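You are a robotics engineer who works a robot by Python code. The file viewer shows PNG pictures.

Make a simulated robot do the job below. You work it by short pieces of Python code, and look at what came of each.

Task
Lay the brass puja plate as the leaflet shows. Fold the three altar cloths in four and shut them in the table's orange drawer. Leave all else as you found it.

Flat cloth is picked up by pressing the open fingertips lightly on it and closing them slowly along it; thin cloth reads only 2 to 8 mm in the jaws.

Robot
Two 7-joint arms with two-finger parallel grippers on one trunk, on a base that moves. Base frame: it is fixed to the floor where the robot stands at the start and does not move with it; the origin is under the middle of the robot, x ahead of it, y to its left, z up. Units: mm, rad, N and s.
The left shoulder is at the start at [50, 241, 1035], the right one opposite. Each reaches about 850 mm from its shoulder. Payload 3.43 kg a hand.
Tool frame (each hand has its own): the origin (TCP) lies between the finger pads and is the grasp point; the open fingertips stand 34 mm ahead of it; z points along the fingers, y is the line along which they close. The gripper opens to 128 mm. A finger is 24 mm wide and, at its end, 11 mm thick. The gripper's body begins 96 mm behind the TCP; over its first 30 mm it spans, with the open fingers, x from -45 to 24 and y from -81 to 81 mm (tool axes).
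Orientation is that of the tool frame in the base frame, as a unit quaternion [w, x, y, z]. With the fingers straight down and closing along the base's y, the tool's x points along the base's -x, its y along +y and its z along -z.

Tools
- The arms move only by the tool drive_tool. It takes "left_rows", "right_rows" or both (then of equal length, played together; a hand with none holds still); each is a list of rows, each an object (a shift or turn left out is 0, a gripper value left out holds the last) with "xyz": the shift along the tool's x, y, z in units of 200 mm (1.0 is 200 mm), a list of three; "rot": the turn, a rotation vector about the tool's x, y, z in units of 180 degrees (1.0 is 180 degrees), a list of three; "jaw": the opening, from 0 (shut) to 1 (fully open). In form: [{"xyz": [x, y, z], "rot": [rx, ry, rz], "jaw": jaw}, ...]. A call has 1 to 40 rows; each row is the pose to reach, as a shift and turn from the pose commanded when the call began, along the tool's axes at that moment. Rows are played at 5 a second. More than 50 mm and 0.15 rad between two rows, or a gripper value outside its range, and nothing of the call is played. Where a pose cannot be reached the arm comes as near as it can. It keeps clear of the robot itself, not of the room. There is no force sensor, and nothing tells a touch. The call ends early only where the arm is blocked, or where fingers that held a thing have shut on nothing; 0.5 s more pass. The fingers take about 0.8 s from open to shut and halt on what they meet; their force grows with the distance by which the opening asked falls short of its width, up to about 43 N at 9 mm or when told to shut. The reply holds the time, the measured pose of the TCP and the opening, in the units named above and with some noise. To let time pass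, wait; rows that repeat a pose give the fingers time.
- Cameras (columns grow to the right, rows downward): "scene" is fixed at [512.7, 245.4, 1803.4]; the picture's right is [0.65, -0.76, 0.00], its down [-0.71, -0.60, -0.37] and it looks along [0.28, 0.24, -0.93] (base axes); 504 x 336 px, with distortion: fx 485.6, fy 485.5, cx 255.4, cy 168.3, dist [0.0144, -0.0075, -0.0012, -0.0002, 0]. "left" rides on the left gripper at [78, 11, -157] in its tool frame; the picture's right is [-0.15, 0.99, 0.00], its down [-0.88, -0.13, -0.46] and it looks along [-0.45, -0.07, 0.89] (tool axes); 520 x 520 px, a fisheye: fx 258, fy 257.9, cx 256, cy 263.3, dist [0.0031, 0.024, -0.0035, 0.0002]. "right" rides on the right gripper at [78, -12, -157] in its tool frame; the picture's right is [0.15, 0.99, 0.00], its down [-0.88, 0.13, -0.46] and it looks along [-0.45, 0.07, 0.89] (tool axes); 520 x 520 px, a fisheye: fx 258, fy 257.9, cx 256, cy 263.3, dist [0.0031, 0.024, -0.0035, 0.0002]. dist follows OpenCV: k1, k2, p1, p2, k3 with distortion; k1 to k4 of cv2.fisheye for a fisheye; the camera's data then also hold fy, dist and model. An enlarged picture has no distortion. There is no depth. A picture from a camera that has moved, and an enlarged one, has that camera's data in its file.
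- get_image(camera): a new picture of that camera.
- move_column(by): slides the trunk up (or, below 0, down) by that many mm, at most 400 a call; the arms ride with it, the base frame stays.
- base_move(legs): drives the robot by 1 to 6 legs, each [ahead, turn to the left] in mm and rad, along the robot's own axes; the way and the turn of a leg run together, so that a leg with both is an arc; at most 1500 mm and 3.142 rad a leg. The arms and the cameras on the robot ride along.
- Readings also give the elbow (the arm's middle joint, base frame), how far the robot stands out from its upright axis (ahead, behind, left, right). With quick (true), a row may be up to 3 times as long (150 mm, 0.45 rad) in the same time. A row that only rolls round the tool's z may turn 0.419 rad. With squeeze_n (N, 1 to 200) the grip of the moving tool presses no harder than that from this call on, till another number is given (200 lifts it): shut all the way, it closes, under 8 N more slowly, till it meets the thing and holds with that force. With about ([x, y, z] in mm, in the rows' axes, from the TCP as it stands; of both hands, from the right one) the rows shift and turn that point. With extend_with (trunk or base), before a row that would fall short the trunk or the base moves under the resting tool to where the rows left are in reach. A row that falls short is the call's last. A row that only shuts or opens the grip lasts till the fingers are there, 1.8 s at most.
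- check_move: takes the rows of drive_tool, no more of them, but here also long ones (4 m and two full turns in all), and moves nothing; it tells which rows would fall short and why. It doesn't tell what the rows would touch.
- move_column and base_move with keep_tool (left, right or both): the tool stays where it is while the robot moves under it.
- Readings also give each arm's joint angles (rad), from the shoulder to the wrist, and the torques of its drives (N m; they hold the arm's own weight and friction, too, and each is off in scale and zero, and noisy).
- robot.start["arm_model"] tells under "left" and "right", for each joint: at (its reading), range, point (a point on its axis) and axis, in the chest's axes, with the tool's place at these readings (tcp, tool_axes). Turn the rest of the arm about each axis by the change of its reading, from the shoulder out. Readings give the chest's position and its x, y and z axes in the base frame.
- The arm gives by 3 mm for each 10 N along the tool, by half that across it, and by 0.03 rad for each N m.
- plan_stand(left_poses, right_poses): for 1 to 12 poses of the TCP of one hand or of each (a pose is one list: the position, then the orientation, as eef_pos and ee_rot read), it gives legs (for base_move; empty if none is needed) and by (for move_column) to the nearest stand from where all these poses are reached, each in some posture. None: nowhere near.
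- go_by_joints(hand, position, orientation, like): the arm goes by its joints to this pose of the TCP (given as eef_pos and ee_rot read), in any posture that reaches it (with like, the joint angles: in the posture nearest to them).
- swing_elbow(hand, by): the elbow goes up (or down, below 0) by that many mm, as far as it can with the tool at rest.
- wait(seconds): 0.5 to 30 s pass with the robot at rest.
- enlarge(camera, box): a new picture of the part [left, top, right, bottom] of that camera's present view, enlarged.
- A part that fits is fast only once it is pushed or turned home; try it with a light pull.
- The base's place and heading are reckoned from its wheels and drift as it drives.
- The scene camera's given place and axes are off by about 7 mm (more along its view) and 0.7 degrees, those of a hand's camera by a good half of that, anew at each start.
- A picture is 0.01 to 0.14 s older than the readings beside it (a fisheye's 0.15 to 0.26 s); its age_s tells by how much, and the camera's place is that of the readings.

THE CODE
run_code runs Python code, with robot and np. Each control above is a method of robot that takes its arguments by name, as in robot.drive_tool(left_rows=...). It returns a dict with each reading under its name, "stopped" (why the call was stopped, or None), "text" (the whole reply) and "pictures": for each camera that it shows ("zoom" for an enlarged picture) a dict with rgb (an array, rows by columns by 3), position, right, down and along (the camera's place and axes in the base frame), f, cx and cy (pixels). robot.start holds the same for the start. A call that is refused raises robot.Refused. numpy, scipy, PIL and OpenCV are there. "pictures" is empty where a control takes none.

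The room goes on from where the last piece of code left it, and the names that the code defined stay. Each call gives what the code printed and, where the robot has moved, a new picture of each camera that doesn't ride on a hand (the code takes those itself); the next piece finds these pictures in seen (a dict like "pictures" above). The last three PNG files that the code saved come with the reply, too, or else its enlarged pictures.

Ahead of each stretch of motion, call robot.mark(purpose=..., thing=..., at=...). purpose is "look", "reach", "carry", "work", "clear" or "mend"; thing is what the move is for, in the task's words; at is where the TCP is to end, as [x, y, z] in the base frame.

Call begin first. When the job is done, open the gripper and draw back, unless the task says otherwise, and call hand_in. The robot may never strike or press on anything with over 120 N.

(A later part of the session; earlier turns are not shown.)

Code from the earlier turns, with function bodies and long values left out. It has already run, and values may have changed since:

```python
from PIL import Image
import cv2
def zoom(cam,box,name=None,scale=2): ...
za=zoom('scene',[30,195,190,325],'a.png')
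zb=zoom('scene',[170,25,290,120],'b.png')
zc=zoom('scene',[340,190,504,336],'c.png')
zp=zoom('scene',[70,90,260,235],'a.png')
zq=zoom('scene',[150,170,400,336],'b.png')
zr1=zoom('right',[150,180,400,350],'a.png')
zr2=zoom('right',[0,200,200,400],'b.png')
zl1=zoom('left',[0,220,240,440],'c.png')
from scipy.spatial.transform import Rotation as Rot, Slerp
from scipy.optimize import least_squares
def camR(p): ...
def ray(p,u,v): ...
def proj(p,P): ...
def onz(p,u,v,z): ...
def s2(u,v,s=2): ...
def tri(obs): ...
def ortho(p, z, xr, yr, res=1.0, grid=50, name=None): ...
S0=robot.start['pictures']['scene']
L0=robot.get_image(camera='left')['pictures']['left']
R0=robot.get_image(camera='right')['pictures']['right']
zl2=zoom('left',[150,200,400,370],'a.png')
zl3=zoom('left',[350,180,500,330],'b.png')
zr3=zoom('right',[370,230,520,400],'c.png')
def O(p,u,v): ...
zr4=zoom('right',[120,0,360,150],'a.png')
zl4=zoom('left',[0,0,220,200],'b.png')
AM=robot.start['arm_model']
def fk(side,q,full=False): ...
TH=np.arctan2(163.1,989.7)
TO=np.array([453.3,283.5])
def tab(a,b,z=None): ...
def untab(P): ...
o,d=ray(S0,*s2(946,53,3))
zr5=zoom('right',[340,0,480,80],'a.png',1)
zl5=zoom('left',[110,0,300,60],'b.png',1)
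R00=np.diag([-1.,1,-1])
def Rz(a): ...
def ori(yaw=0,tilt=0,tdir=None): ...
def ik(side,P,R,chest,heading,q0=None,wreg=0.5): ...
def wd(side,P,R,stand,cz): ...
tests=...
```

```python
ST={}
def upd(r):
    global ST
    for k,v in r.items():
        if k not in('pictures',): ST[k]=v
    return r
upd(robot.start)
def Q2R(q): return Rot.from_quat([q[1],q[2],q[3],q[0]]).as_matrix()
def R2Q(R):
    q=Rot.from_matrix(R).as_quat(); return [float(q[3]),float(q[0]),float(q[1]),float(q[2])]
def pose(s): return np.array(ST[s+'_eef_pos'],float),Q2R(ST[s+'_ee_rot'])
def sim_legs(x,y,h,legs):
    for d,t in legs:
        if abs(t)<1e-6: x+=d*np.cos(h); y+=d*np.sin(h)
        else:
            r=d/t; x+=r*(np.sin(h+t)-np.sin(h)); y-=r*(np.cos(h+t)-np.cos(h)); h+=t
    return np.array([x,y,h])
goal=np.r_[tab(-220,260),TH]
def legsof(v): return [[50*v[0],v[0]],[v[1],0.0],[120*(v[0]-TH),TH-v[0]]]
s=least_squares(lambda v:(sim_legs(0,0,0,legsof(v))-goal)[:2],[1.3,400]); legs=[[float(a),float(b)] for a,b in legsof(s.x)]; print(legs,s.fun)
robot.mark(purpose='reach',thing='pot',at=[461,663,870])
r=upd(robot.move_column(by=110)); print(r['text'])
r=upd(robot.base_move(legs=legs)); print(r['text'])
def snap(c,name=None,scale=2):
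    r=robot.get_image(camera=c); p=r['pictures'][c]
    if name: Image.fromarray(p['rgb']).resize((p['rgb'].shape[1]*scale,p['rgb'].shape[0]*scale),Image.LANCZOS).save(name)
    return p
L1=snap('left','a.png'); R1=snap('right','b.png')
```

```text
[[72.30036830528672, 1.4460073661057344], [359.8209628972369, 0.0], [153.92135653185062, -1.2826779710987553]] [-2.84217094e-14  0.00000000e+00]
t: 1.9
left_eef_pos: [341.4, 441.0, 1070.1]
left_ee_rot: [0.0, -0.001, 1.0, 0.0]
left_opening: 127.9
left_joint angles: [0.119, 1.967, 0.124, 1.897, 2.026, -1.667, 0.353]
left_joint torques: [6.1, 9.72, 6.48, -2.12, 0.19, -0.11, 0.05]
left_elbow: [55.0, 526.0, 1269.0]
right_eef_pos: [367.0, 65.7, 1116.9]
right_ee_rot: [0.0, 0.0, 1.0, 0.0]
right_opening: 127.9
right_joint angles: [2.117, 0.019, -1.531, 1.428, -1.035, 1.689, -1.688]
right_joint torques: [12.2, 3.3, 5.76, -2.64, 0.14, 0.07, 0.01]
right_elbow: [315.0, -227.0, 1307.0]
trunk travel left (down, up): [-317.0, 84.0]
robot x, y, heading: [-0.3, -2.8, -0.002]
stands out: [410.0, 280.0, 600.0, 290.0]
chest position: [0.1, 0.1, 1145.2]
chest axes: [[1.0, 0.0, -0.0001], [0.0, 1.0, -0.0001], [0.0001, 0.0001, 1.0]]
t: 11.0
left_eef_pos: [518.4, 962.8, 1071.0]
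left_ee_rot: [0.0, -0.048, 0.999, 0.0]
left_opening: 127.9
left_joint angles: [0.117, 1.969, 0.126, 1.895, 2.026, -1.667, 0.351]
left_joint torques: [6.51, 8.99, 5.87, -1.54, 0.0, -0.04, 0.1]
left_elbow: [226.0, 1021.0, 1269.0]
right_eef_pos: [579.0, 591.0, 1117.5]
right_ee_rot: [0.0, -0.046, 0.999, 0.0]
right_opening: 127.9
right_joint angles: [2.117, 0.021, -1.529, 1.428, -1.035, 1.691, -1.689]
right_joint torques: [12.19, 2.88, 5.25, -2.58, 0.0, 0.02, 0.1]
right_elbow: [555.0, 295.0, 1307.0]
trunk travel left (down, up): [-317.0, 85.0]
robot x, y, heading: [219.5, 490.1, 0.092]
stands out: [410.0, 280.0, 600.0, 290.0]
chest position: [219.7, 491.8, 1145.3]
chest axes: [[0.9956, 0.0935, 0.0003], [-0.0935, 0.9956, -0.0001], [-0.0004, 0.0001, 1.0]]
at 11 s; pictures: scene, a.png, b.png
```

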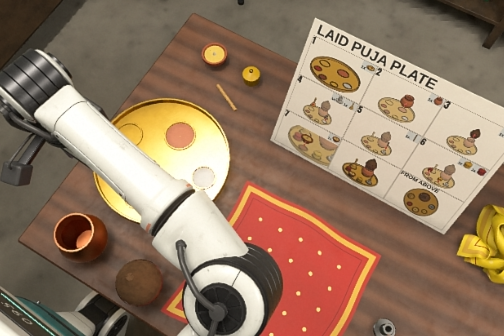

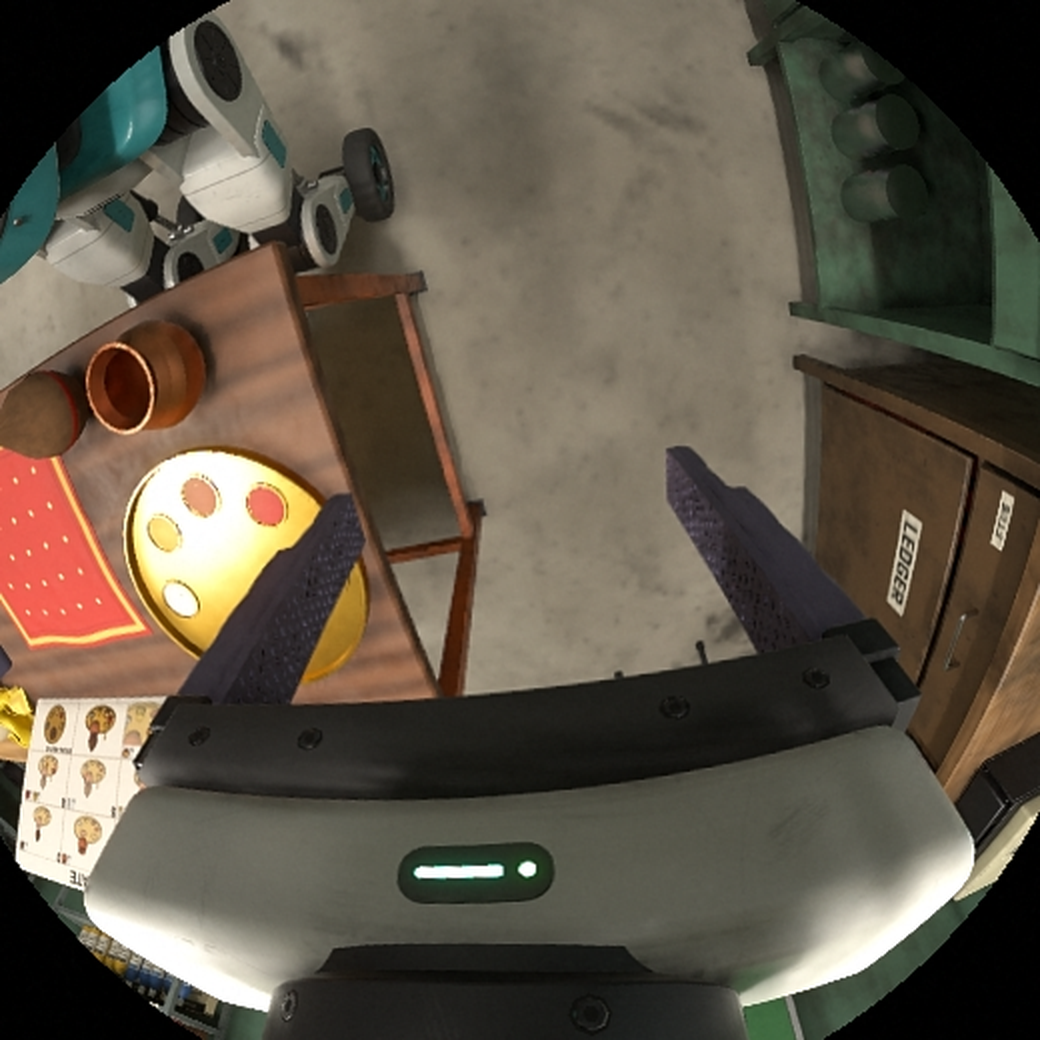

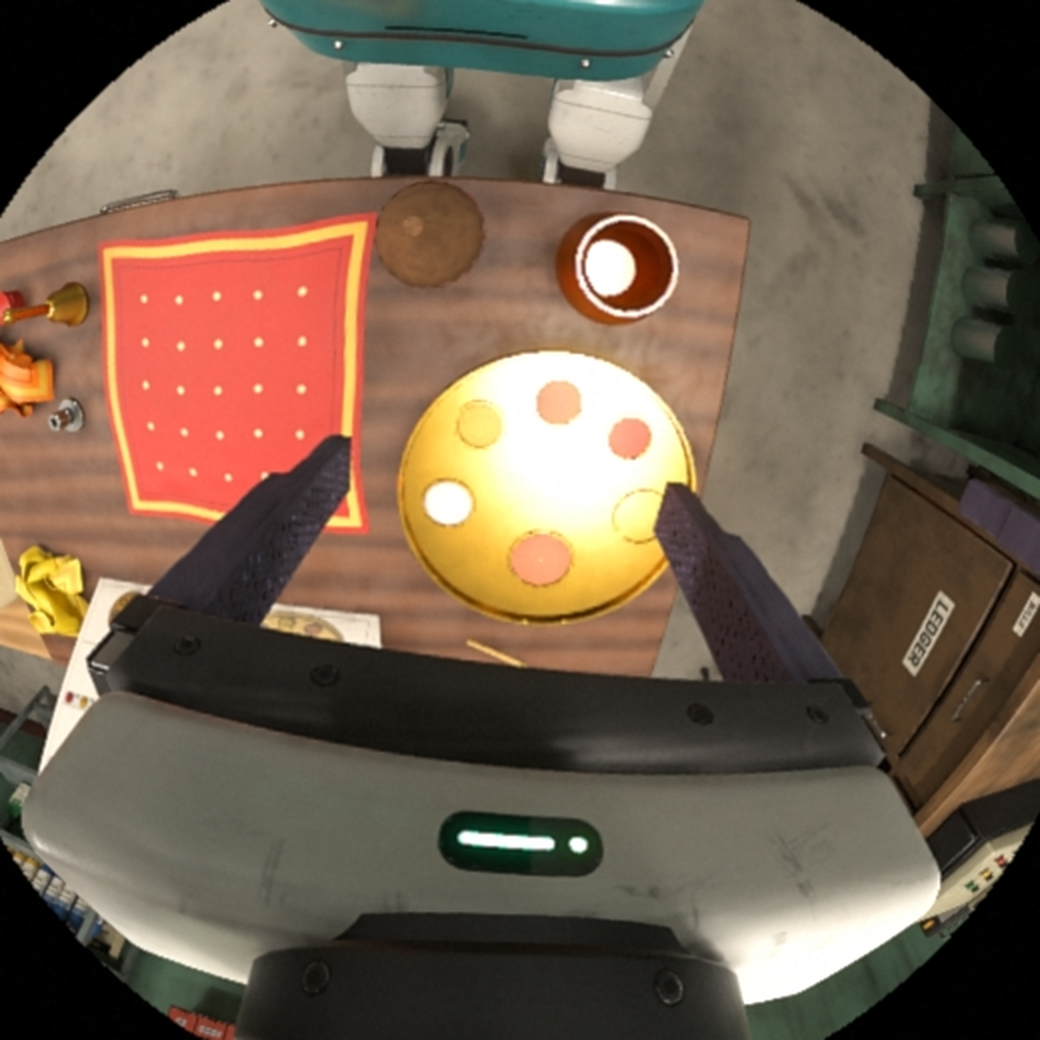

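```python
CAL={'scene':np.zeros(6),'left':np.zeros(6),'right':np.zeros(6)}
DR={0:np.zeros(3),1:np.zeros(3)}; STAND=1; PIV=np.array([450.,400,0])
def tag(p,cam,F,stand):
    p['cam']=cam; p['F']=(np.array(F['position'],float),camR(F)); p['stand']=stand; return p
for p in [S0,za,zb,zc,zp,zq]: tag(p,'scene',S0,0)
for p in [L0,zl1,zl2,zl3,zl4]: tag(p,'left',L0,0)
for p in [R0,zr1,zr2,zr3,zr4]: tag(p,'right',R0,0)
tag(L1,'left',L1,1); tag(R1,'right',R1,1)
def Dmat(d): 
    R=Rz(d[2]); return R, PIV+np.array([d[0],d[1],0])-R@PIV
def corr_Rt(p,cal=None,dr=None):
    cal=cal or CAL; dr=dr or DR
    c=cal[p['cam']]; o,Rc=p['F']
    Rw=Rot.from_rotvec(Rc.T@c[3:]).as_matrix(); t=o+Rc.T@c[:3]-Rw@o
    if p['cam']!='scene':
        Rd,td=Dmat(dr[p['stand']]); Rw,t=Rd@Rw,Rd@t+td
    return Rw,t
def C(p,cal=None,dr=None):
    Rw,t=corr_Rt(p,cal,dr); q=dict(p); q['position']=Rw@np.array(p['position'],float)+t
    for k in('right','down','along'): q[k]=Rw@np.array(p[k],float)
    return q
def save(p,name,scale=2):
    Image.fromarray(p['rgb']).resize((int(p['rgb'].shape[1]*scale),int(p['rgb'].shape[0]*scale)),Image.LANCZOS).save(name)
def snap(c,name=None,scale=2):
    r=robot.get_image(camera=c); p=r['pictures'][c]; tag(p,c,p,STAND)
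    if name: save(p,name,scale)
    return p
def zoom(cam,box,name=None,scale=2,F=None):
    F=F or snap(cam)
    z=robot.enlarge(camera=cam, box=[int(round(b)) for b in box])['pictures']['zoom']; tag(z,cam,F,STAND)
    if name: save(z,name,scale)
    return z
def zoomat(cam,P,rad,name=None,scale=2):
    F=snap(cam); c=C(F); uv=proj(c,P)[0]; d=np.linalg.norm(np.array(P)-c['position']); h=max(rad/d*F['f'],22)
    H,W=F['rgb'].shape[:2]; hw=h*W/H
    box=[max(uv[0]-hw,0),max(uv[1]-h,0),min(uv[0]+hw,W),min(uv[1]+h,H)]
    return zoom(cam,box,name,scale,F)
ZT=795.
def finddots(p,xr=(480,830),yr=(150,470),res=0.5):
    c=C(p); im=ortho(c,ZT,xr,yr,res,grid=0).astype(np.float32)
    g=cv2.GaussianBlur(im[:,:,1],(0,0),1.5); bg=cv2.medianBlur(im[:,:,1].astype(np.uint8),41).astype(np.float32)
    m=((g-bg)>35).astype(np.uint8); n,lab,st,ce=cv2.connectedComponentsWithStats(m); out=[]
    for i in range(1,n):
        w,h,A=st[i,2:5]
        if 60<A<520 and 0.6<w/h<1.6 and A/(w*h)>0.62:
            cx,cy=ce[i]; 
            ring=[im[int(np.clip(cy+22*np.sin(a),0,im.shape[0]-1)),int(np.clip(cx+22*np.cos(a),0,im.shape[1]-1))] for a in np.arange(0,6.28,.785)]
            ring=np.array(ring)
            if not np.all(ring[:,0]>1.7*ring[:,1]) or ring[:,0].min()<100: continue
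            mm=cv2.dilate((lab==i).astype(np.uint8),np.ones((7,7))); w_=np.clip(g-bg,0,None)*mm
            yy,xx=np.nonzero(mm); cx=(w_[yy,xx]*xx).sum()/w_.sum(); cy=(w_[yy,xx]*yy).sum()/w_.sum()
            P=np.array([xr[1]-cy*res,yr[1]-cx*res,ZT]); out.append((P,proj(c,P)[0]))
    return out
zr6=zoom('right',[40,90,200,280],'a.png'); zr7=zoom('right',[185,160,365,345],'b.png'); zl6=zoom('left',[0,200,200,350],'c.png')
for nm,p in [('zq',zq),('zl2',zl2),('zl1',zl1),('zr1',zr1),('zr6',zr6),('zl6',zl6)]:
    d=finddots(p); print(nm,len(d),[x[0][:2].round(1).tolist() for x in d][:25])
```

```text
zq 23 [[761.1, 229.9], [758.8, 278.3], [755.3, 326.0], [743.8, 372.2], [734.5, 419.0], [713.6, 218.2], [712.4, 266.6], [707.2, 314.4], [696.0, 361.4], [687.8, 409.6], [666.1, 210.9], [665.1, 260.6], [657.9, 309.2], [647.9, 357.3], [640.2, 405.9], [618.2, 209.0], [616.7, 258.3], [608.5, 305.8], [600.3, 353.0], [592.4, 400.2], [559.8, 298.3], [553.5, 345.4], [544.3, 392.6]]
zl2 4 [[567.5, 242.1], [559.2, 288.9], [553.2, 336.2], [544.3, 383.4]]
zl1 4 [[567.1, 241.8], [558.9, 288.6], [552.7, 335.9], [543.9, 383.1]]
zr1 4 [[613.0, 201.9], [612.0, 251.4], [565.7, 197.2], [563.6, 245.3]]
zr6 23 [[761.7, 215.8], [759.7, 264.0], [756.8, 311.5], [714.3, 204.5], [713.5, 252.8], [708.7, 300.3], [698.0, 347.4], [690.2, 395.5], [666.9, 197.7], [666.3, 247.3], [659.6, 295.8], [650.1, 343.8], [642.7, 392.3], [619.1, 196.2], [618.1, 245.4], [610.2, 292.8], [602.6, 340.0], [595.0, 387.1], [571.9, 191.4], [569.7, 239.2], [561.6, 285.8], [555.7, 332.9], [546.9, 380.0]]
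zl6 22 [[769.1, 210.4], [766.9, 259.0], [763.8, 306.6], [752.5, 353.3], [743.4, 400.2], [721.6, 198.7], [720.6, 247.6], [715.7, 295.2], [704.7, 342.7], [696.8, 390.9], [674.0, 191.9], [673.3, 241.6], [666.4, 290.5], [656.6, 338.8], [649.1, 387.6], [624.8, 239.6], [616.8, 287.3], [609.0, 334.7], [601.3, 382.1], [568.0, 279.9], [562.0, 327.3], [553.1, 374.5]]
at 11 s; pictures: a.png, b.png, c.png
```

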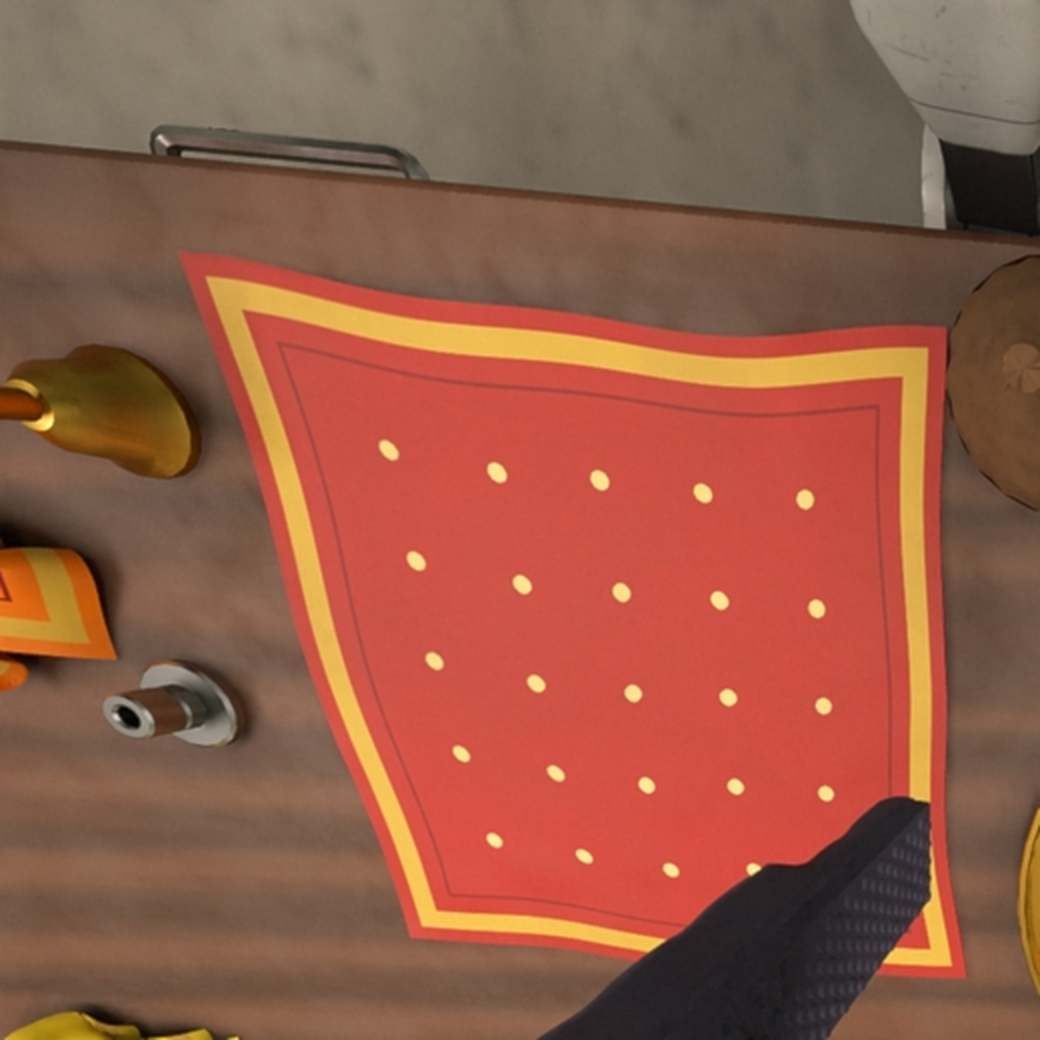

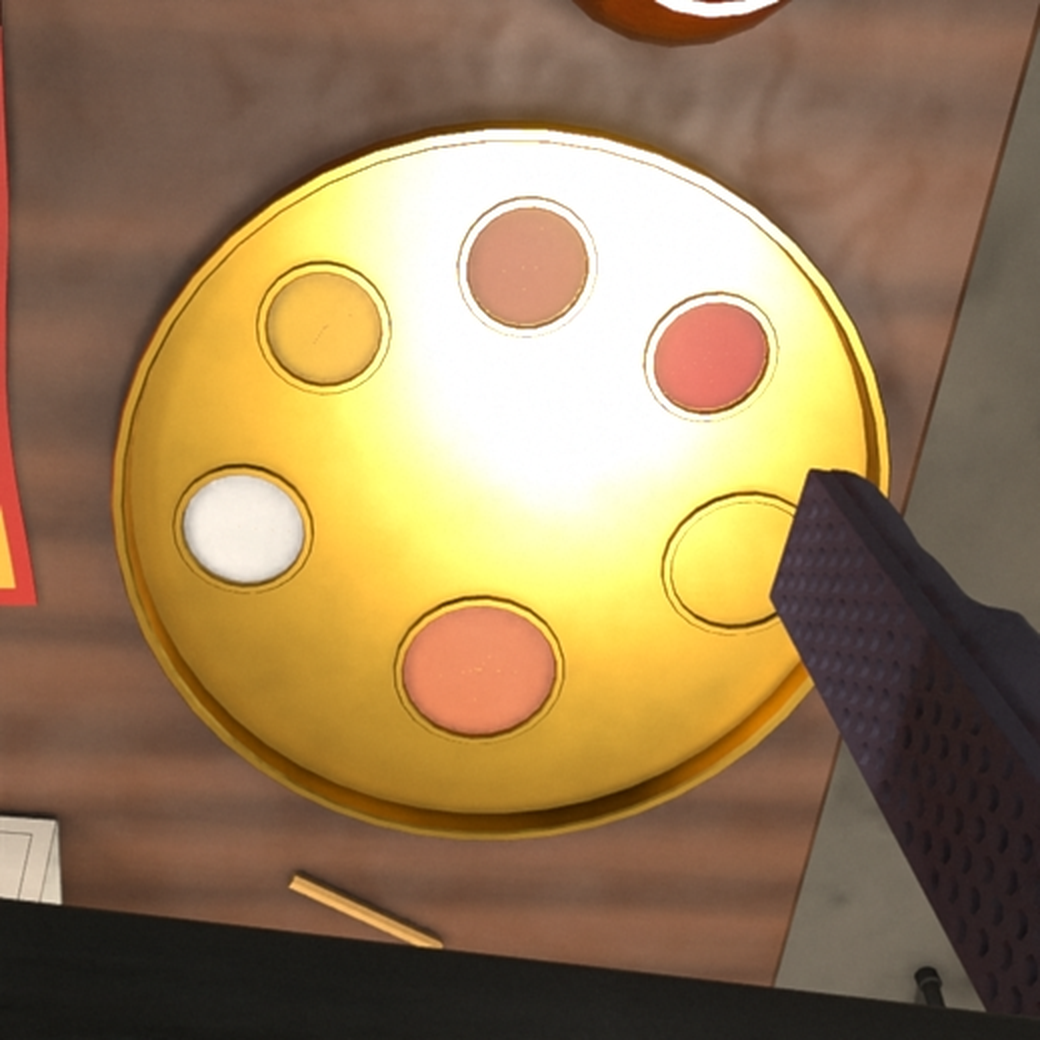

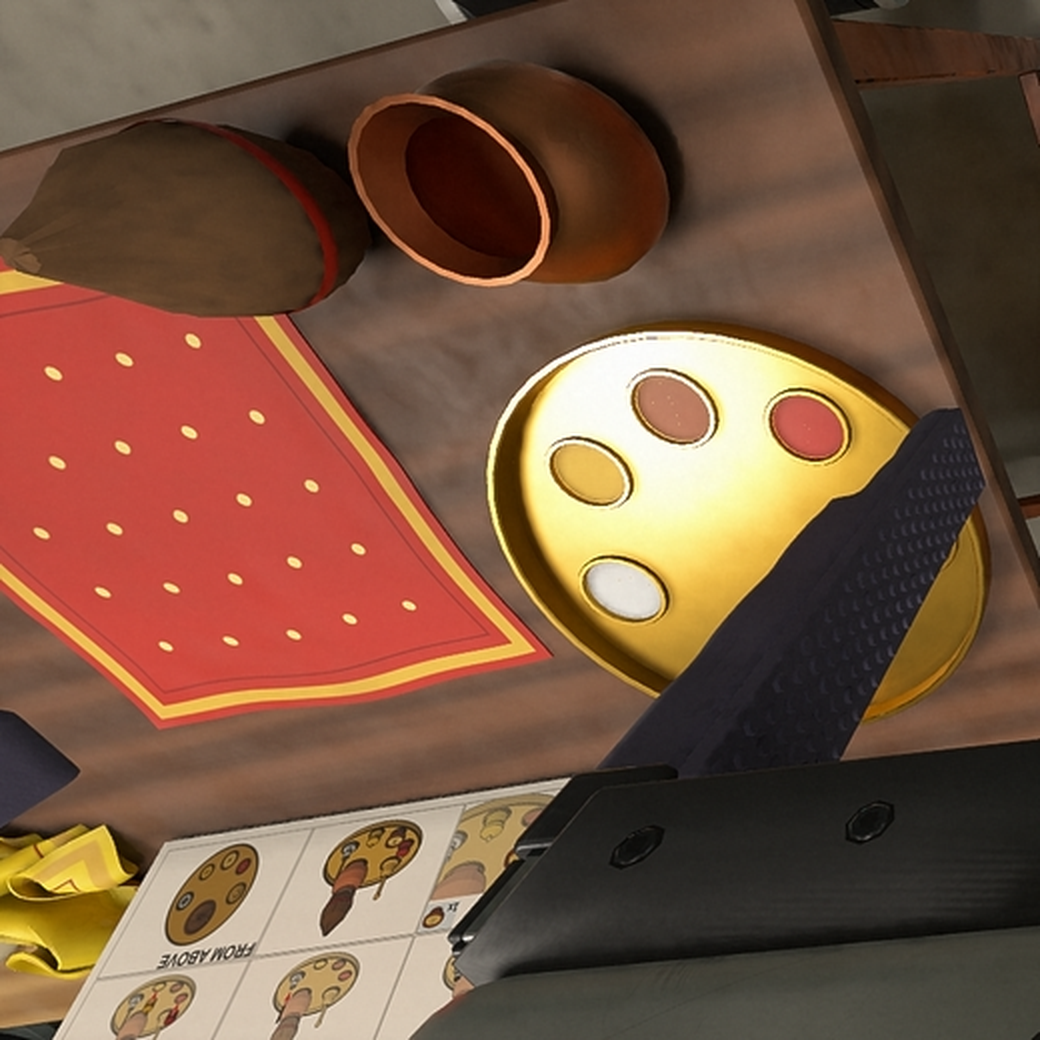

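```python
from scipy.ndimage import map_coordinates, gaussian_filter
from scipy.optimize import minimize
def ringfit(p,P0,r0,r1,search=8,mask=None):
    c=C(p); z=P0[2]; res=0.25; h=r1+search+6
    xr=(P0[0]-h,P0[0]+h); yr=(P0[1]-h,P0[1]+h)
    im=ortho(c,z,xr,yr,res,grid=0).astype(np.float32)
    im=np.stack([gaussian_filter(im[:,:,k],1.5) for k in range(3)],-1)
    ang=np.arange(0,2*np.pi,np.pi/48); 
    if mask is not None: ang=ang[mask(ang)]
    rr=np.arange(r0,r1,0.4)
    def score(xy):
        X=xy[0]+np.outer(rr,np.cos(ang)); Y=xy[1]+np.outer(rr,np.sin(ang))
        v=np.stack([map_coordinates(im[:,:,k],[(xr[1]-X)/res,(yr[1]-Y)/res],order=1) for k in range(3)],-1)
        g=np.sqrt((np.diff(v,axis=0)**2).sum(-1))**0.7
        return -(g.mean(1)**2).sum()
    best=min(((score((P0[0]+dx,P0[1]+dy)),dx,dy) for dx in np.arange(-search,search+.1,1.) for dy in np.arange(-search,search+.1,1.)))
    x0=np.array([P0[0]+best[1],P0[1]+best[2]])
    s=minimize(score,x0,method='Nelder-Mead',options=dict(xatol=0.03,fatol=1e-3,initial_simplex=[x0,x0+[.7,0],x0+[0,.7]]))
    P=np.array([s.x[0],s.x[1],z]); return P,proj(c,P)[0]
OBS=[]  # name, pic, uv, sigma(mm)
ref=finddots(zr6)+[d for d in finddots(zl6)]
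DOTS=[d[0]+[1,7,0] for d in finddots(zr6)]
for d in finddots(zq):
    if min(np.linalg.norm(d[0]-q) for q in DOTS)>22: DOTS.append(d[0]+[1,-7,0])
def add_dots(p,tol=22):
    n=0
    for P,uv in finddots(p):
        k=int(np.argmin([np.linalg.norm(P-q) for q in DOTS]))
        if np.linalg.norm(P-DOTS[k])<tol: OBS.append(('dot%d'%k,p,uv,0.4)); n+=1
    return n
print([add_dots(p) for p in [zq,zl2,zl1,zr1,zr6,zl6]])
RR={'pot':(26,38),'bell':(24,35),'red':(17,27),'lamp':(18,28),'yellow':(17,27),'holder':(20,30)}
ringpx={'pot':[(zp,571,208),(zr7,480,668)],'bell':[(zp,338,207),(zr3,550,627)],'red':[(zp,283,371),(zr3,573,542),(zr7,711,356),(zl6,808,426)],
 'lamp':[(zp,372,491),(zr3,480,511),(zr7,528,266),(zl6,674,407)],'yellow':[(zp,532,516),(zr3,347,544),(zr7,324,327),(zl6,589,472)],'holder':[(zp,680,398),(zr7,244,527),(zl6,624,589)]}
for n,l in ringpx.items():
    for p,u,v in l:
        P0=onz(C(p),*s2(u,v),800); P,uv=ringfit(p,P0,*RR[n],search=2); print(n,p['cam'],P0.round(1),(P-P0).round(1))
        OBS.append(('ring_'+n,p,uv,0.6 if p is not zr3 else 1.5))
def addm(n,l,s=0.7):
    for p,u,v in l: OBS.append((n,p,np.array(s2(u,v)),s))
addm('cc_nl',[(zq,48,563),(zl2,472,492),(zr3,293,287),(zr6,948,327)])
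addm('cc_nr',[(zr1,508,583),(zr6,180,252)])
addm('cc_fl',[(zq,393,42),(zr6,966,977),(zl6,553,657),(zr7,36,604)])
addm('cc_fr',[(zq,929,343),(zr6,411,937),(zl6,160,729)])
addm('cocotop',[(za,603,417),(zr3,617,479),(zr6,1022,368),(zl6,18,255)],1.0)
addm('tc_l',[(za,38,231),(zl3,690,270)],1.5)
addm('tc_r',[(zr2,700,353),(zl1,342,277)],2)
addm('redknob',[(zr1,162,735),(zl1,500,332)],1.5)
addm('holdertop',[(zc,441,631),(zr6,128,716)],0.7)
addm('stickR',[(zb,541,593),(zr7,294,882)],0.8)
addm('footL',[(zr1,985,235),(zl2,703,50)],3)
LM={}
def bundle(verbose=True):
    names=sorted({o[0] for o in OBS if sum(1 for q in OBS if q[0]==o[0])>1})
    obs=[o for o in OBS if o[0] in names]
    rays=[ray(o[1],*o[2]) for o in obs]
    pics=[];pi=[]
    for o in obs:
        for i,p in enumerate(pics):
            if p is o[1]: pi.append(i);break
        else: pics.append(o[1]); pi.append(len(pics)-1)
    pi=np.array(pi); Oo=np.array([r[0] for r in rays]); Dd=np.array([r[1] for r in rays]); sg=np.array([o[3] for o in obs])
    li=np.array([names.index(o[0]) for o in obs]); stands=[k for k in sorted(DR) if k>0]
    isdot=np.array([n.startswith('dot') or n.startswith('cc_') for n in names]); isring=np.array([n.startswith('ring_') for n in names])
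    frames=[]; fi=[]
    for p in pics:
        for i,(c_,f_) in enumerate(frames):
            if c_==p['cam'] and np.linalg.norm(f_-p['F'][0])<0.6: fi.append(i);break
        else: frames.append((p['cam'],p['F'][0])); fi.append(len(frames)-1)
    nf=len(frames)
    def unpack(x):
        cal={c:np.r_[x[6*i:6*i+3],x[6*i+3:6*i+6]/1000] for i,c in enumerate(['scene','left','right'])}
        dr={0:np.zeros(3)}
        for j,k in enumerate(stands): dr[k]=x[18+3*j:21+3*j]*[1,1,1e-3]
        b=18+3*len(stands); return cal,dr,x[b],x[b+1],x[b+2:b+2+6*nf].reshape(nf,6)
    def solve(x):
        cal,dr,zd,zr_,fe=unpack(x); Rs=[];ts=[]
        for p,k in zip(pics,fi):
            R,t=corr_Rt(p,cal,dr)
            if p['cam']!='scene':
                o=R@p['F'][0]+t; Re=Rot.from_rotvec(fe[k,3:]/1000).as_matrix(); R,t=Re@R,Re@(t-o)+o+fe[k,:3]
            Rs.append(R);ts.append(t)
        Rs=np.array(Rs)[pi]; ts=np.array(ts)[pi]
        o=np.einsum('nij,nj->ni',Rs,Oo)+ts; d=np.einsum('nij,nj->ni',Rs,Dd)
        M=(np.eye(3)-d[:,:,None]*d[:,None,:]); W=M/sg[:,None,None]**2
        A=np.zeros((len(names),3,3)); b=np.zeros((len(names),3)); np.add.at(A,li,W); np.add.at(b,li,np.einsum('nij,nj->ni',W,o))
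        A[isdot,2,2]+=1/0.4**2; b[isdot,2]+=zd/0.4**2; A[isring,2,2]+=1/0.4**2; b[isring,2]+=zr_/0.4**2
        X=np.linalg.solve(A+1e-9*np.eye(3),b[:,:,None])[:,:,0]
        e=np.einsum('nij,nj->ni',M,X[li]-o)
        return X,e,cal,dr,zd,zr_,fe
    def f(x):
        X,e,cal,dr,zd,zr_,fe=solve(x)
        pri=[cal['scene'][:3]/[5,5,9],cal['scene'][3:]/0.009,cal['left'][:3]/2.5,cal['left'][3:]/0.005,cal['right'][:3]/2.5,cal['right'][3:]/0.005]
        for k in stands: pri.append((dr[k]-dr[k-1])/[20,20,0.04])
        pri.append((fe/[.5,.5,.5,1.2,1.2,1.2]).ravel())
        for cam,Pt,p,uv,s_ in TOOLOBS:
            q=C(p,cal,{k:np.zeros(3) for k in DR}); o,d=ray(q,*uv); v=Pt-o; pri.append((v-d*(v@d))/s_)
        return np.concatenate([(e/sg[:,None]).ravel(),(X[isdot,2]-zd)/0.4,(X[isring,2]-zr_)/0.4]+pri)
    x0=np.concatenate([np.r_[CAL[c][:3],CAL[c][3:]*1000] for c in['scene','left','right']]+[DR[k]*[1,1,1000] for k in stands]+[[796,800],np.zeros(6*nf)])
    s=least_squares(f,x0,loss='soft_l1',f_scale=2,diff_step=None,x_scale=1.0)
    X,e,cal,dr,zd,zr_,fe=solve(s.x); CAL.update(cal); DR.update(dr); LM.update(dict(zip(names,X)))
    cov=np.linalg.inv(s.jac.T@s.jac); sd=np.sqrt(np.diag(cov)); b=18+3*len(stands)
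    if verbose:
        for i,c in enumerate(['scene','left','right']): print(c,s.x[6*i:6*i+6].round(1),'+-',sd[6*i:6*i+6].round(1))
        print('drift',{k:(v*[1,1,1000]).round(1).tolist() for k,v in dr.items()},'zdot %.1f+-%.1f zring %.1f'%(zd,sd[b],zr_),'rms',np.sqrt((e**2).sum(1).mean()).round(2))
        print('big',[(o[0],o[1]['cam'],round(float(np.linalg.norm(v)),1)) for o,v in zip(obs,e) if np.linalg.norm(v)>1.2])
    return zd
TOOLOBS=[]
bundle()
for n in LM:
    if not n.startswith('dot'): print(n,LM[n].round(1),untab(LM[n]).round(1))
```

```text
[23, 4, 4, 4, 23, 22]
pot scene [765.9 685.3 800. ] [ 0.  -0.3  0. ]
pot right [769.5 669.9 800. ] [ 1.3 -0.4  0. ]
bell scene [691.3 774.4 800. ] [ 0.1 -0.5  0. ]
bell right [691.4 771.9 800. ] [ 0.1 -1.4  0. ]
red scene [612.5 731.7 800. ] [0.  0.7 0. ]
red right [611.8 729.3 800. ] [ 0.1 -1.   0. ]
red right [617.5 718.5 800. ] [1.  0.2 0. ]
red left [622.7 714.9 800. ] [ 0.6 -0.3  0. ]
lamp scene [597.2 655.2 800. ] [-0.2  0.5  0. ]
lamp right [594.9 650.9 800. ] [1.1 0.2 0. ]
lamp right [601.3 642.3 800. ] [ 1.1 -0.   0. ]
lamp left [606.4 639.3 800. ] [ 0.5 -0.1  0. ]
yellow scene [637.2 588.6 800. ] [0.  0.3 0. ]
yellow right [635.1 583.1 800. ] [0.4 0.  0. ]
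yellow right [641.1 574.8 800. ] [ 1. -0.  0.]
yellow left [646.4 571.  800. ] [0.4 0.9 0. ]
holder scene [726.3 575.4 800. ] [-1.  -0.5  0. ]
holder right [728.6 560.8 800. ] [ 0.8 -0.1  0. ]
holder left [734.4 557.6 800. ] [0.3 0.6 0. ]
scene [ 1.7  1.4 -0.1 -8.1  3.7  6.5] +- [3.6 3.9 3.6 3.4 3.6 3.6]
left [-0.2 -1.7 -0.8 -1.7 -0.8  1.5] +- [2.1 2.1 1.9 2.  2.2 3. ]
right [ 0.3  1.8  0.7 -0.8 -2.6 -2.6] +- [2.1 2.  1.9 2.3 2.2 3. ]
drift {0: [0.0, 0.0, 0.0], 1: [-9.8, 3.0, 1.0]} zdot 799.0+-3.3 zring 803.1 rms 0.49
big [('tc_r', 'right', 2.7), ('tc_r', 'left', 2.7), ('footL', 'right', 2.0), ('footL', 'left', 2.0)]
cc_fl [777.7 486.1 799. ] [353.  147.1 799. ]
cc_fr [829.2 165.4 799.2] [ 351.6 -177.7  799.2]
cc_nl [457.2 441.7 799.2] [ 29.5 155.4 799.2]
cc_nr [508. 122. 799.] [  27.7 -168.3  799. ]
cocotop [471.2 501.  918.2] [ 53.1 211.7 918.2]
footL [411.9 743.7   3.7] [ 34.  460.8   3.7]
holdertop [711.3  79.4 832.9] [ 221.4 -243.4  832.9]
redknob [584.1 -22.1 839.4] [  79.4 -322.8  839.4]
ring_bell [688.3 760.6 803.1] [309.5 432.5 803.1]
ring_holder [720.8 563.3 802.9] [309.5 232.6 802.9]
ring_lamp [594.  644.2 803. ] [197.5 333.1 803. ]
ring_pot [761.7 671.6 803.1] [367.4 332.8 803.1]
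ring_red [610.  719.9 803.2] [225.5 405.1 803.2]
ring_yellow [633.6 577.5 803.1] [225.7 260.8 803.1]
stickR [892.6 618.6 801.6] [487.9 259.3 801.6]
tc_l [369.9 768.3 798.8] [ -3.5 491.9 798.8]
tc_r [ 533.7 -209.7  795.8] [  -0.9 -499.7  795.8]
at 11 s; pictures: none, as the robot has not moved
```

```python
def poseW(s):
    P,R=pose(s); Rd,td=Dmat(DR[STAND]); return Rd@P+td,Rd@R
def draw(p,pts,name,scale=2,lines=(),col=(0,255,0)):
    im=np.array(Image.fromarray(p['rgb']).resize((int(p['rgb'].shape[1]*scale),int(p['rgb'].shape[0]*scale)),Image.LANCZOS)); c=C(p)
    for P in pts:
        u,v=(proj(c,P)[0]+.5)*scale-.5; cv2.drawMarker(im,(int(round(u)),int(round(v))),col,cv2.MARKER_CROSS,9,1)
    for L in lines:
        uv=(proj(c,L)+.5)*scale-.5; cv2.polylines(im,[np.round(uv*16).astype(np.int32)],False,col,1,cv2.LINE_AA,4)
    if name: Image.fromarray(im).save(name)
    return im
def circ(P,r,n=48): 
    a=np.linspace(0,2*np.pi,n); return np.array(P)+np.stack([r*np.cos(a),r*np.sin(a),0*a],1)
ims=[]; FZ={}
for s in ['left','right']:
    P,R=poseW(s)
    for sg in (-1,1):
        z=zoomat(s,P+R@[0,sg*66,30],28); FZ[s,sg]=z
        pts=[P+R@[x,sg*y,34] for x,y in[(-12,64),(12,64),(12,75),(-12,75)]]
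        ims.append(draw(z,pts,None,1))
Image.fromarray(np.vstack([np.hstack(ims[:2]),np.hstack(ims[2:])])).save('a.png')
zr8=zoomat('right',[460,650,860],85,'b.png'); zr9=zoomat('right',[470,503,860],85,'c.png')
```

```text
at 11 s; pictures: a.png, b.png, c.png
```

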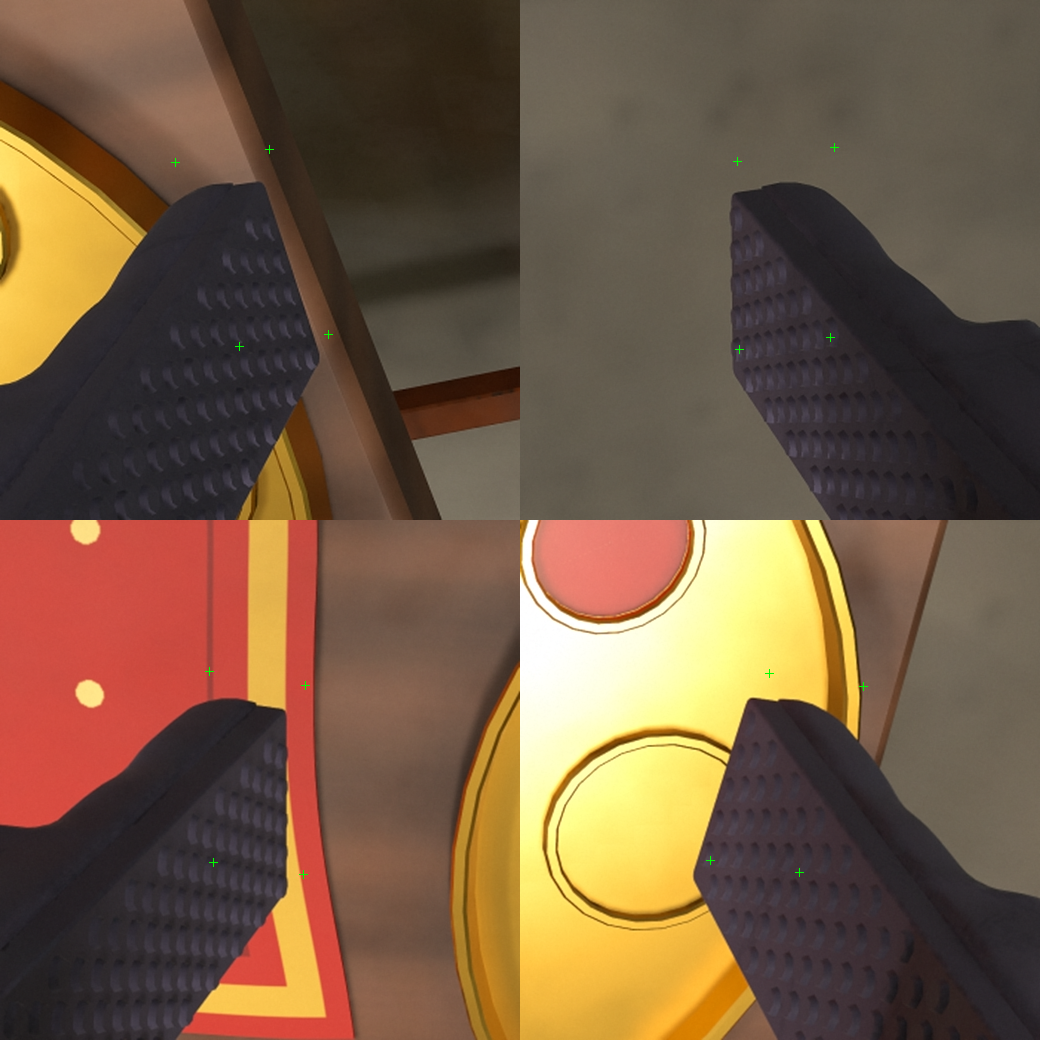

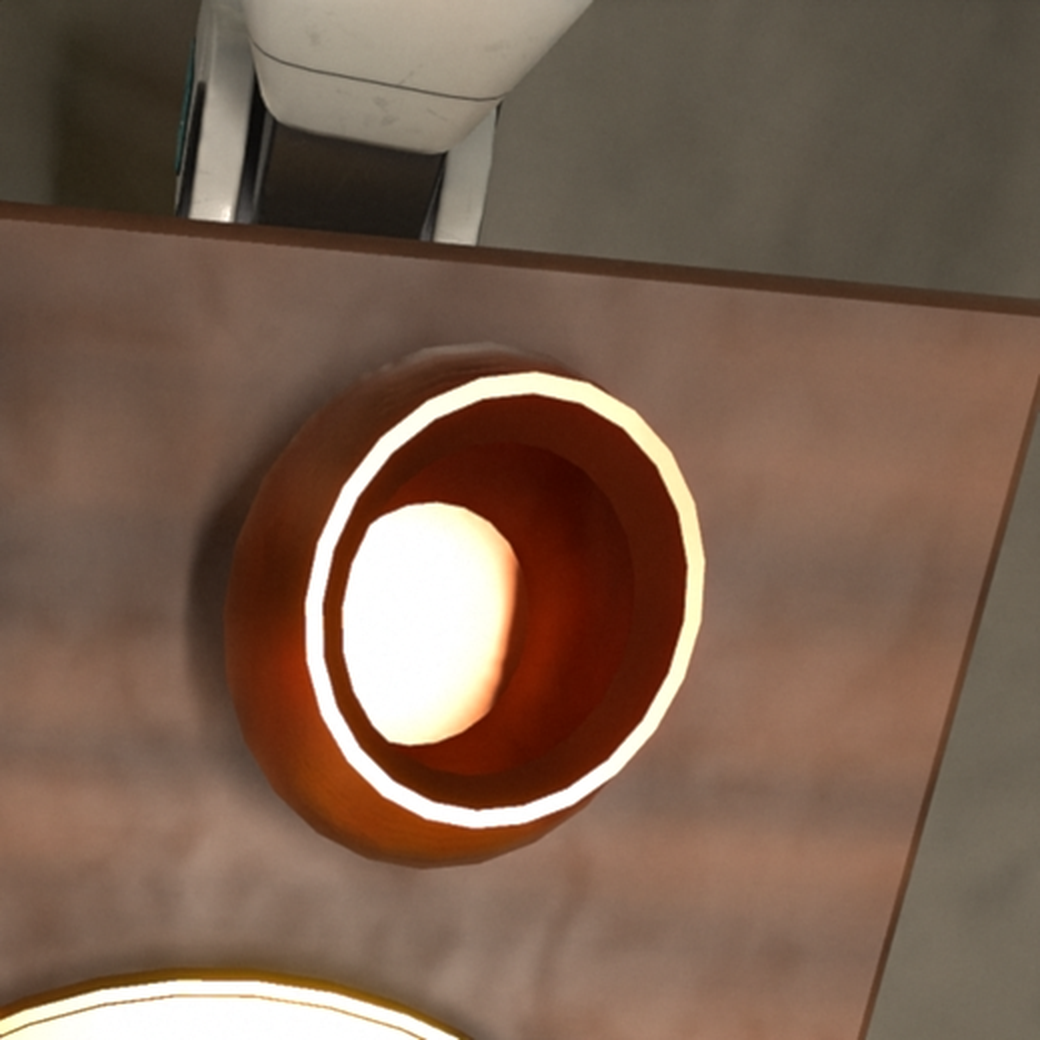

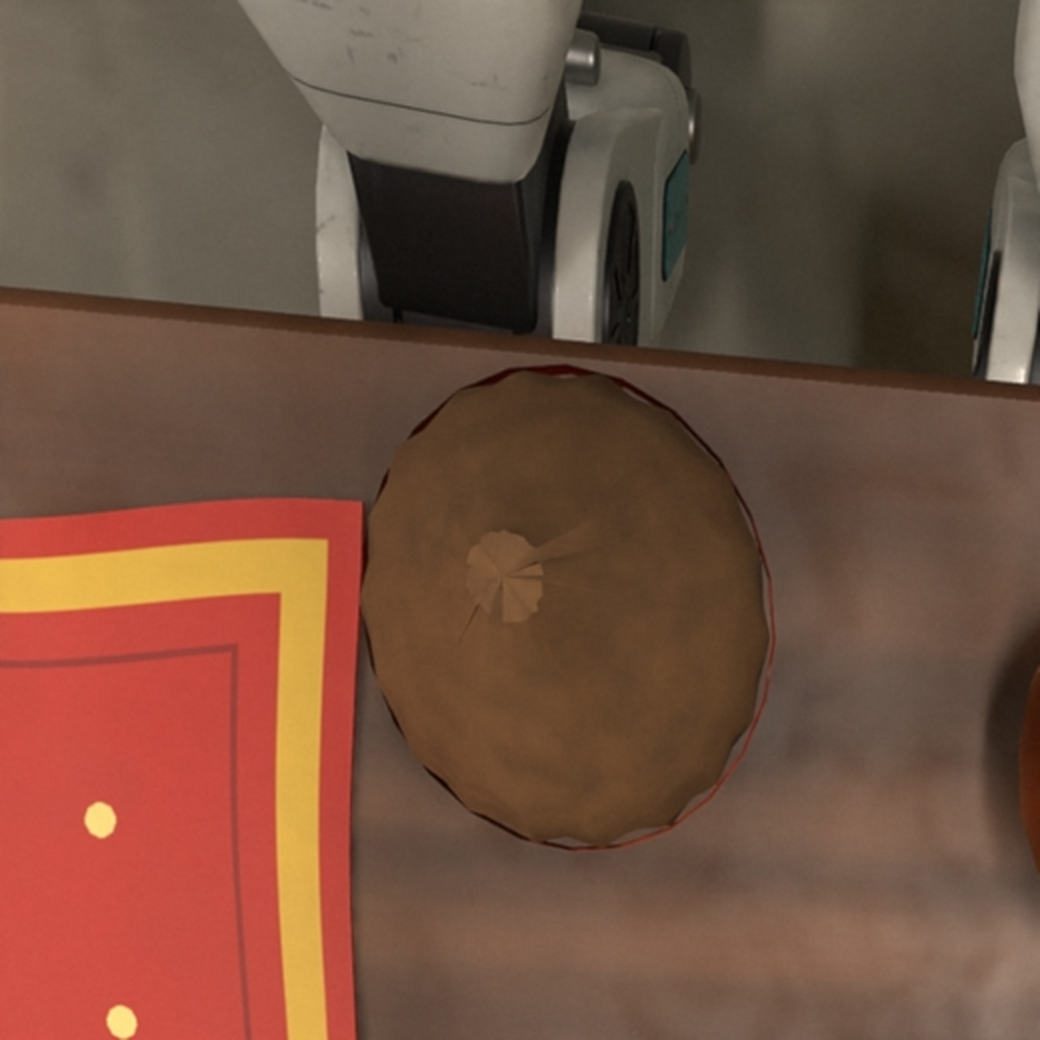

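```python
cor={('left',-1):[(263,183),(319,358)],('left',1):[(215,193),(214,370)],('right',-1):[(286,190),(286,373)],('right',1):[(231,179),(174,357)]}
for (s,sg),l in cor.items():
    P,R=pose(s); z=FZ[s,sg]
    for (u,v),x in zip(l,(11,-11)):
        TOOLOBS.append((s,P+R@[x,sg*64,33.5],z,(u,v),0.9))
        o,d=ray(z,u,v); ot=R.T@(o-P); dt=R.T@d; print(s,sg,(ot+dt*(33.5-ot[2])/dt[2]).round(1))
add_dots(zr9); addm('cocotop',[(zr9,503,576)],0.7); addm('cc_nl',[(zr9,362,501)])
bundle()
for n in LM:
    if not n.startswith('dot'): print(n,LM[n].round(1),untab(LM[n]).round(1))
def fitcircle(obs,x0):
    def f(x):
        out=[]
        for p,pts in obs:
            c=C(p)
            for u,v in pts:
                P=onz(c,*s2(u,v),x[2]); out.append(np.hypot(*(P[:2]-x[:2]))-x[3])
        return out
    s=least_squares(f,x0); return s.x.round(1),np.abs(s.fun).max().round(1)
print('mouth',fitcircle([(zr8,[(535,372),(705,567),(478,828),(305,612),(655,435),(640,750),(360,775),(385,440)]),(za,[(330,91),(420,185),(305,290),(216,208)]),(zl6,[(400,94),(552,215),(503,286),(349,155)]),(zr3,[(963,410),(800,511),(757,487),(900,386)])],[460,650,885,38]))
print('floor',fitcircle([(zr8,[(435,502),(342,612),(412,746)]),(za,[(332,245),(400,180),(360,196)])],[460,650,800,25]))
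```

```text
left -1 [  6.5 -65.5  33.5]
left -1 [-16.4 -65.5  33.5]
left 1 [ 6.9 63.7 33.5]
left 1 [-15.9  63.4  33.5]
right -1 [ 11.1 -65.9  33.5]
right -1 [-12.2 -65.9  33.5]
right 1 [10.8 62.7 33.5]
right 1 [-12.2  62.6  33.5]
scene [ 0.5  2.4  1.8 -8.9  2.1  7. ] +- [3.4 3.5 1.9 3.3 3.3 2.9]
left [ 0.3 -4.6 -0.7 -1.5 -0.5  1.3] +- [0.6 0.6 1.  1.9 1.8 2.1]
right [ 2.1 -0.4  1.  -0.1 -2.  -2.6] +- [0.6 0.6 1.  2.2 1.8 2.2]
drift {0: [0.0, 0.0, 0.0], 1: [-10.0, 2.6, 0.7]} zdot 798.1+-1.4 zring 802.2 rms 0.47
big [('tc_r', 'right', 2.6), ('tc_r', 'left', 2.6), ('footL', 'right', 1.8), ('footL', 'left', 1.8)]
cc_fl [774.6 487.2 798. ] [350.2 148.7 798. ]
cc_fr [826.  167.  798.3] [ 348.8 -175.5  798.3]
cc_nl [454.4 442.8 798.3] [ 27.  157.  798.3]
cc_nr [505.3 123.5 798.1] [  25.3 -166.3  798.1]
cocotop [468.7 502.1 917.2] [ 50.7 213.2 917.2]
footL [408.9 744.3   4.8] [ 31.1 461.9   4.8]
holdertop [708.4  81.  831.9] [ 218.8 -241.3  831.9]
redknob [581.4 -20.3 838.3] [  77.  -320.6  838.3]
ring_bell [685.4 761.4 802.2] [306.7 433.8 802.2]
ring_holder [717.8 564.3 802.1] [306.7 234.1 802.1]
ring_lamp [591.2 645.2 802.2] [194.9 334.5 802.2]
ring_pot [758.6 672.5 802.2] [364.5 334.1 802.2]
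ring_red [607.1 720.7 802.4] [222.9 406.4 802.4]
ring_yellow [630.7 578.5 802.2] [223.  262.2 802.2]
stickR [889.3 619.6 800.8] [484.8 260.7 800.8]
tc_l [367.3 769.4 797.7] [ -5.9 493.4 797.7]
tc_r [ 531.1 -207.7  794.7] [  -3.1 -497.3  794.7]
mouth (array([458.7, 654.2, 886.7,  38.2]), np.float64(0.8))
floor (array([455.1, 666.3, 762.6,  27.5]), np.float64(1.0))
at 11 s; pictures: none, as the robot has not moved
```

```python
def profile(ax,obs,zs):
    out=[]
    for z in zs:
        out.append(round(min(np.hypot(*(onz(C(p),*s2(u,v),z)[:2]-ax)) for p,l in obs for u,v in l),1))
    return dict(zip(zs,[float(o) for o in out]))
print(profile(np.array([458.7,654.2]),[(zl6,[(440,80),(480,62),(520,62),(560,72),(600,95),(635,130),(660,165),(668,205),(660,240),(635,267),(600,280),(560,283)]),(zr3,[(590,340),(620,312),(660,297),(700,292),(640,452),(690,472),(730,478)]),(zr8,[(228,620),(245,720),(300,810),(420,868),(270,480)]),(zl3,[(200,548),(260,503),(330,486),(400,496),(460,525),(510,575),(525,610)])],list(range(797,890,6))))
print(profile(np.array([468.7,502.1]),[(zl6,[(60,150),(110,130),(160,119),(220,123),(280,140),(330,165),(358,195),(371,235),(358,270),(325,298),(290,313),(230,317),(170,310),(110,292)]),(zr3,[(333,355),(340,325),(365,298),(410,284),(460,287),(520,300),(560,330),(600,375),(620,425),(342,385),(370,428),(420,452),(480,474),(560,487)]),(zl2,[(640,449),(590,457),(700,462),(540,515),(770,535),(524,590)])],list(range(797,920,6))))
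for n in ['pot','bell','red','lamp','yellow','holder']:
    c=C(zp); P=LM['ring_'+n]; rr=np.arange(14,40,1.); 
    ang=np.arange(0,6.28,.1); v=[]
    for r_ in rr:
        uv=proj(c,circ(P,r_)); v.append(int(map_coordinates(zp['rgb'][:,:,1].astype(float),[uv[:,1],uv[:,0]],order=1).mean()))
    print(n,dict(zip(rr.astype(int).tolist(),v)))
zl7=zoomat('left',[460,600,850],130,'a.png')
```

```text
{797: 25.2, 803: 31.2, 809: 35.4, 815: 39.2, 821: 43.0, 827: 46.8, 833: 47.8, 839: 48.2, 845: 47.5, 851: 45.3, 857: 43.5, 863: 40.4, 869: 37.3, 875: 38.1, 881: 38.4, 887: 39.9}
{797: 18.3, 803: 24.6, 809: 30.6, 815: 34.0, 821: 36.7, 827: 38.8, 833: 41.1, 839: 43.2, 845: 43.9, 851: 42.1, 857: 40.1, 863: 39.7, 869: 39.5, 875: 34.6, 881: 31.8, 887: 28.6, 893: 23.0, 899: 19.3, 905: 17.0, 911: 15.9, 917: 21.7}
pot {14: 125, 15: 125, 16: 124, 17: 124, 18: 124, 19: 124, 20: 124, 21: 124, 22: 123, 23: 123, 24: 123, 25: 122, 26: 120, 27: 118, 28: 116, 29: 114, 30: 112, 31: 126, 32: 142, 33: 156, 34: 163, 35: 146, 36: 180, 37: 204, 38: 209, 39: 210}
bell {14: 157, 15: 156, 16: 156, 17: 156, 18: 156, 19: 155, 20: 155, 21: 154, 22: 153, 23: 152, 24: 151, 25: 151, 26: 149, 27: 144, 28: 118, 29: 119, 30: 122, 31: 108, 32: 127, 33: 151, 34: 154, 35: 154, 36: 155, 37: 156, 38: 157, 39: 157}
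red {14: 79, 15: 78, 16: 77, 17: 77, 18: 76, 19: 79, 20: 78, 21: 83, 22: 153, 23: 187, 24: 131, 25: 116, 26: 177, 27: 181, 28: 179, 29: 180, 30: 181, 31: 183, 32: 183, 33: 184, 34: 184, 35: 184, 36: 184, 37: 183, 38: 183, 39: 183}
lamp {14: 104, 15: 103, 16: 102, 17: 100, 18: 99, 19: 98, 20: 104, 21: 91, 22: 141, 23: 233, 24: 224, 25: 140, 26: 204, 27: 241, 28: 238, 29: 238, 30: 239, 31: 239, 32: 239, 33: 239, 34: 239, 35: 239, 36: 238, 37: 238, 38: 238, 39: 237}
yellow {14: 181, 15: 179, 16: 176, 17: 173, 18: 169, 19: 168, 20: 168, 21: 147, 22: 208, 23: 248, 24: 200, 25: 193, 26: 250, 27: 254, 28: 254, 29: 254, 30: 254, 31: 254, 32: 254, 33: 254, 34: 254, 35: 254, 36: 254, 37: 254, 38: 254, 39: 254}
holder {14: 208, 15: 207, 16: 207, 17: 206, 18: 203, 19: 199, 20: 195, 21: 191, 22: 188, 23: 188, 24: 184, 25: 191, 26: 221, 27: 192, 28: 223, 29: 250, 30: 254, 31: 254, 32: 254, 33: 254, 34: 254, 35: 254, 36: 254, 37: 254, 38: 254, 39: 254}
at 11 s; pictures: a.png
```

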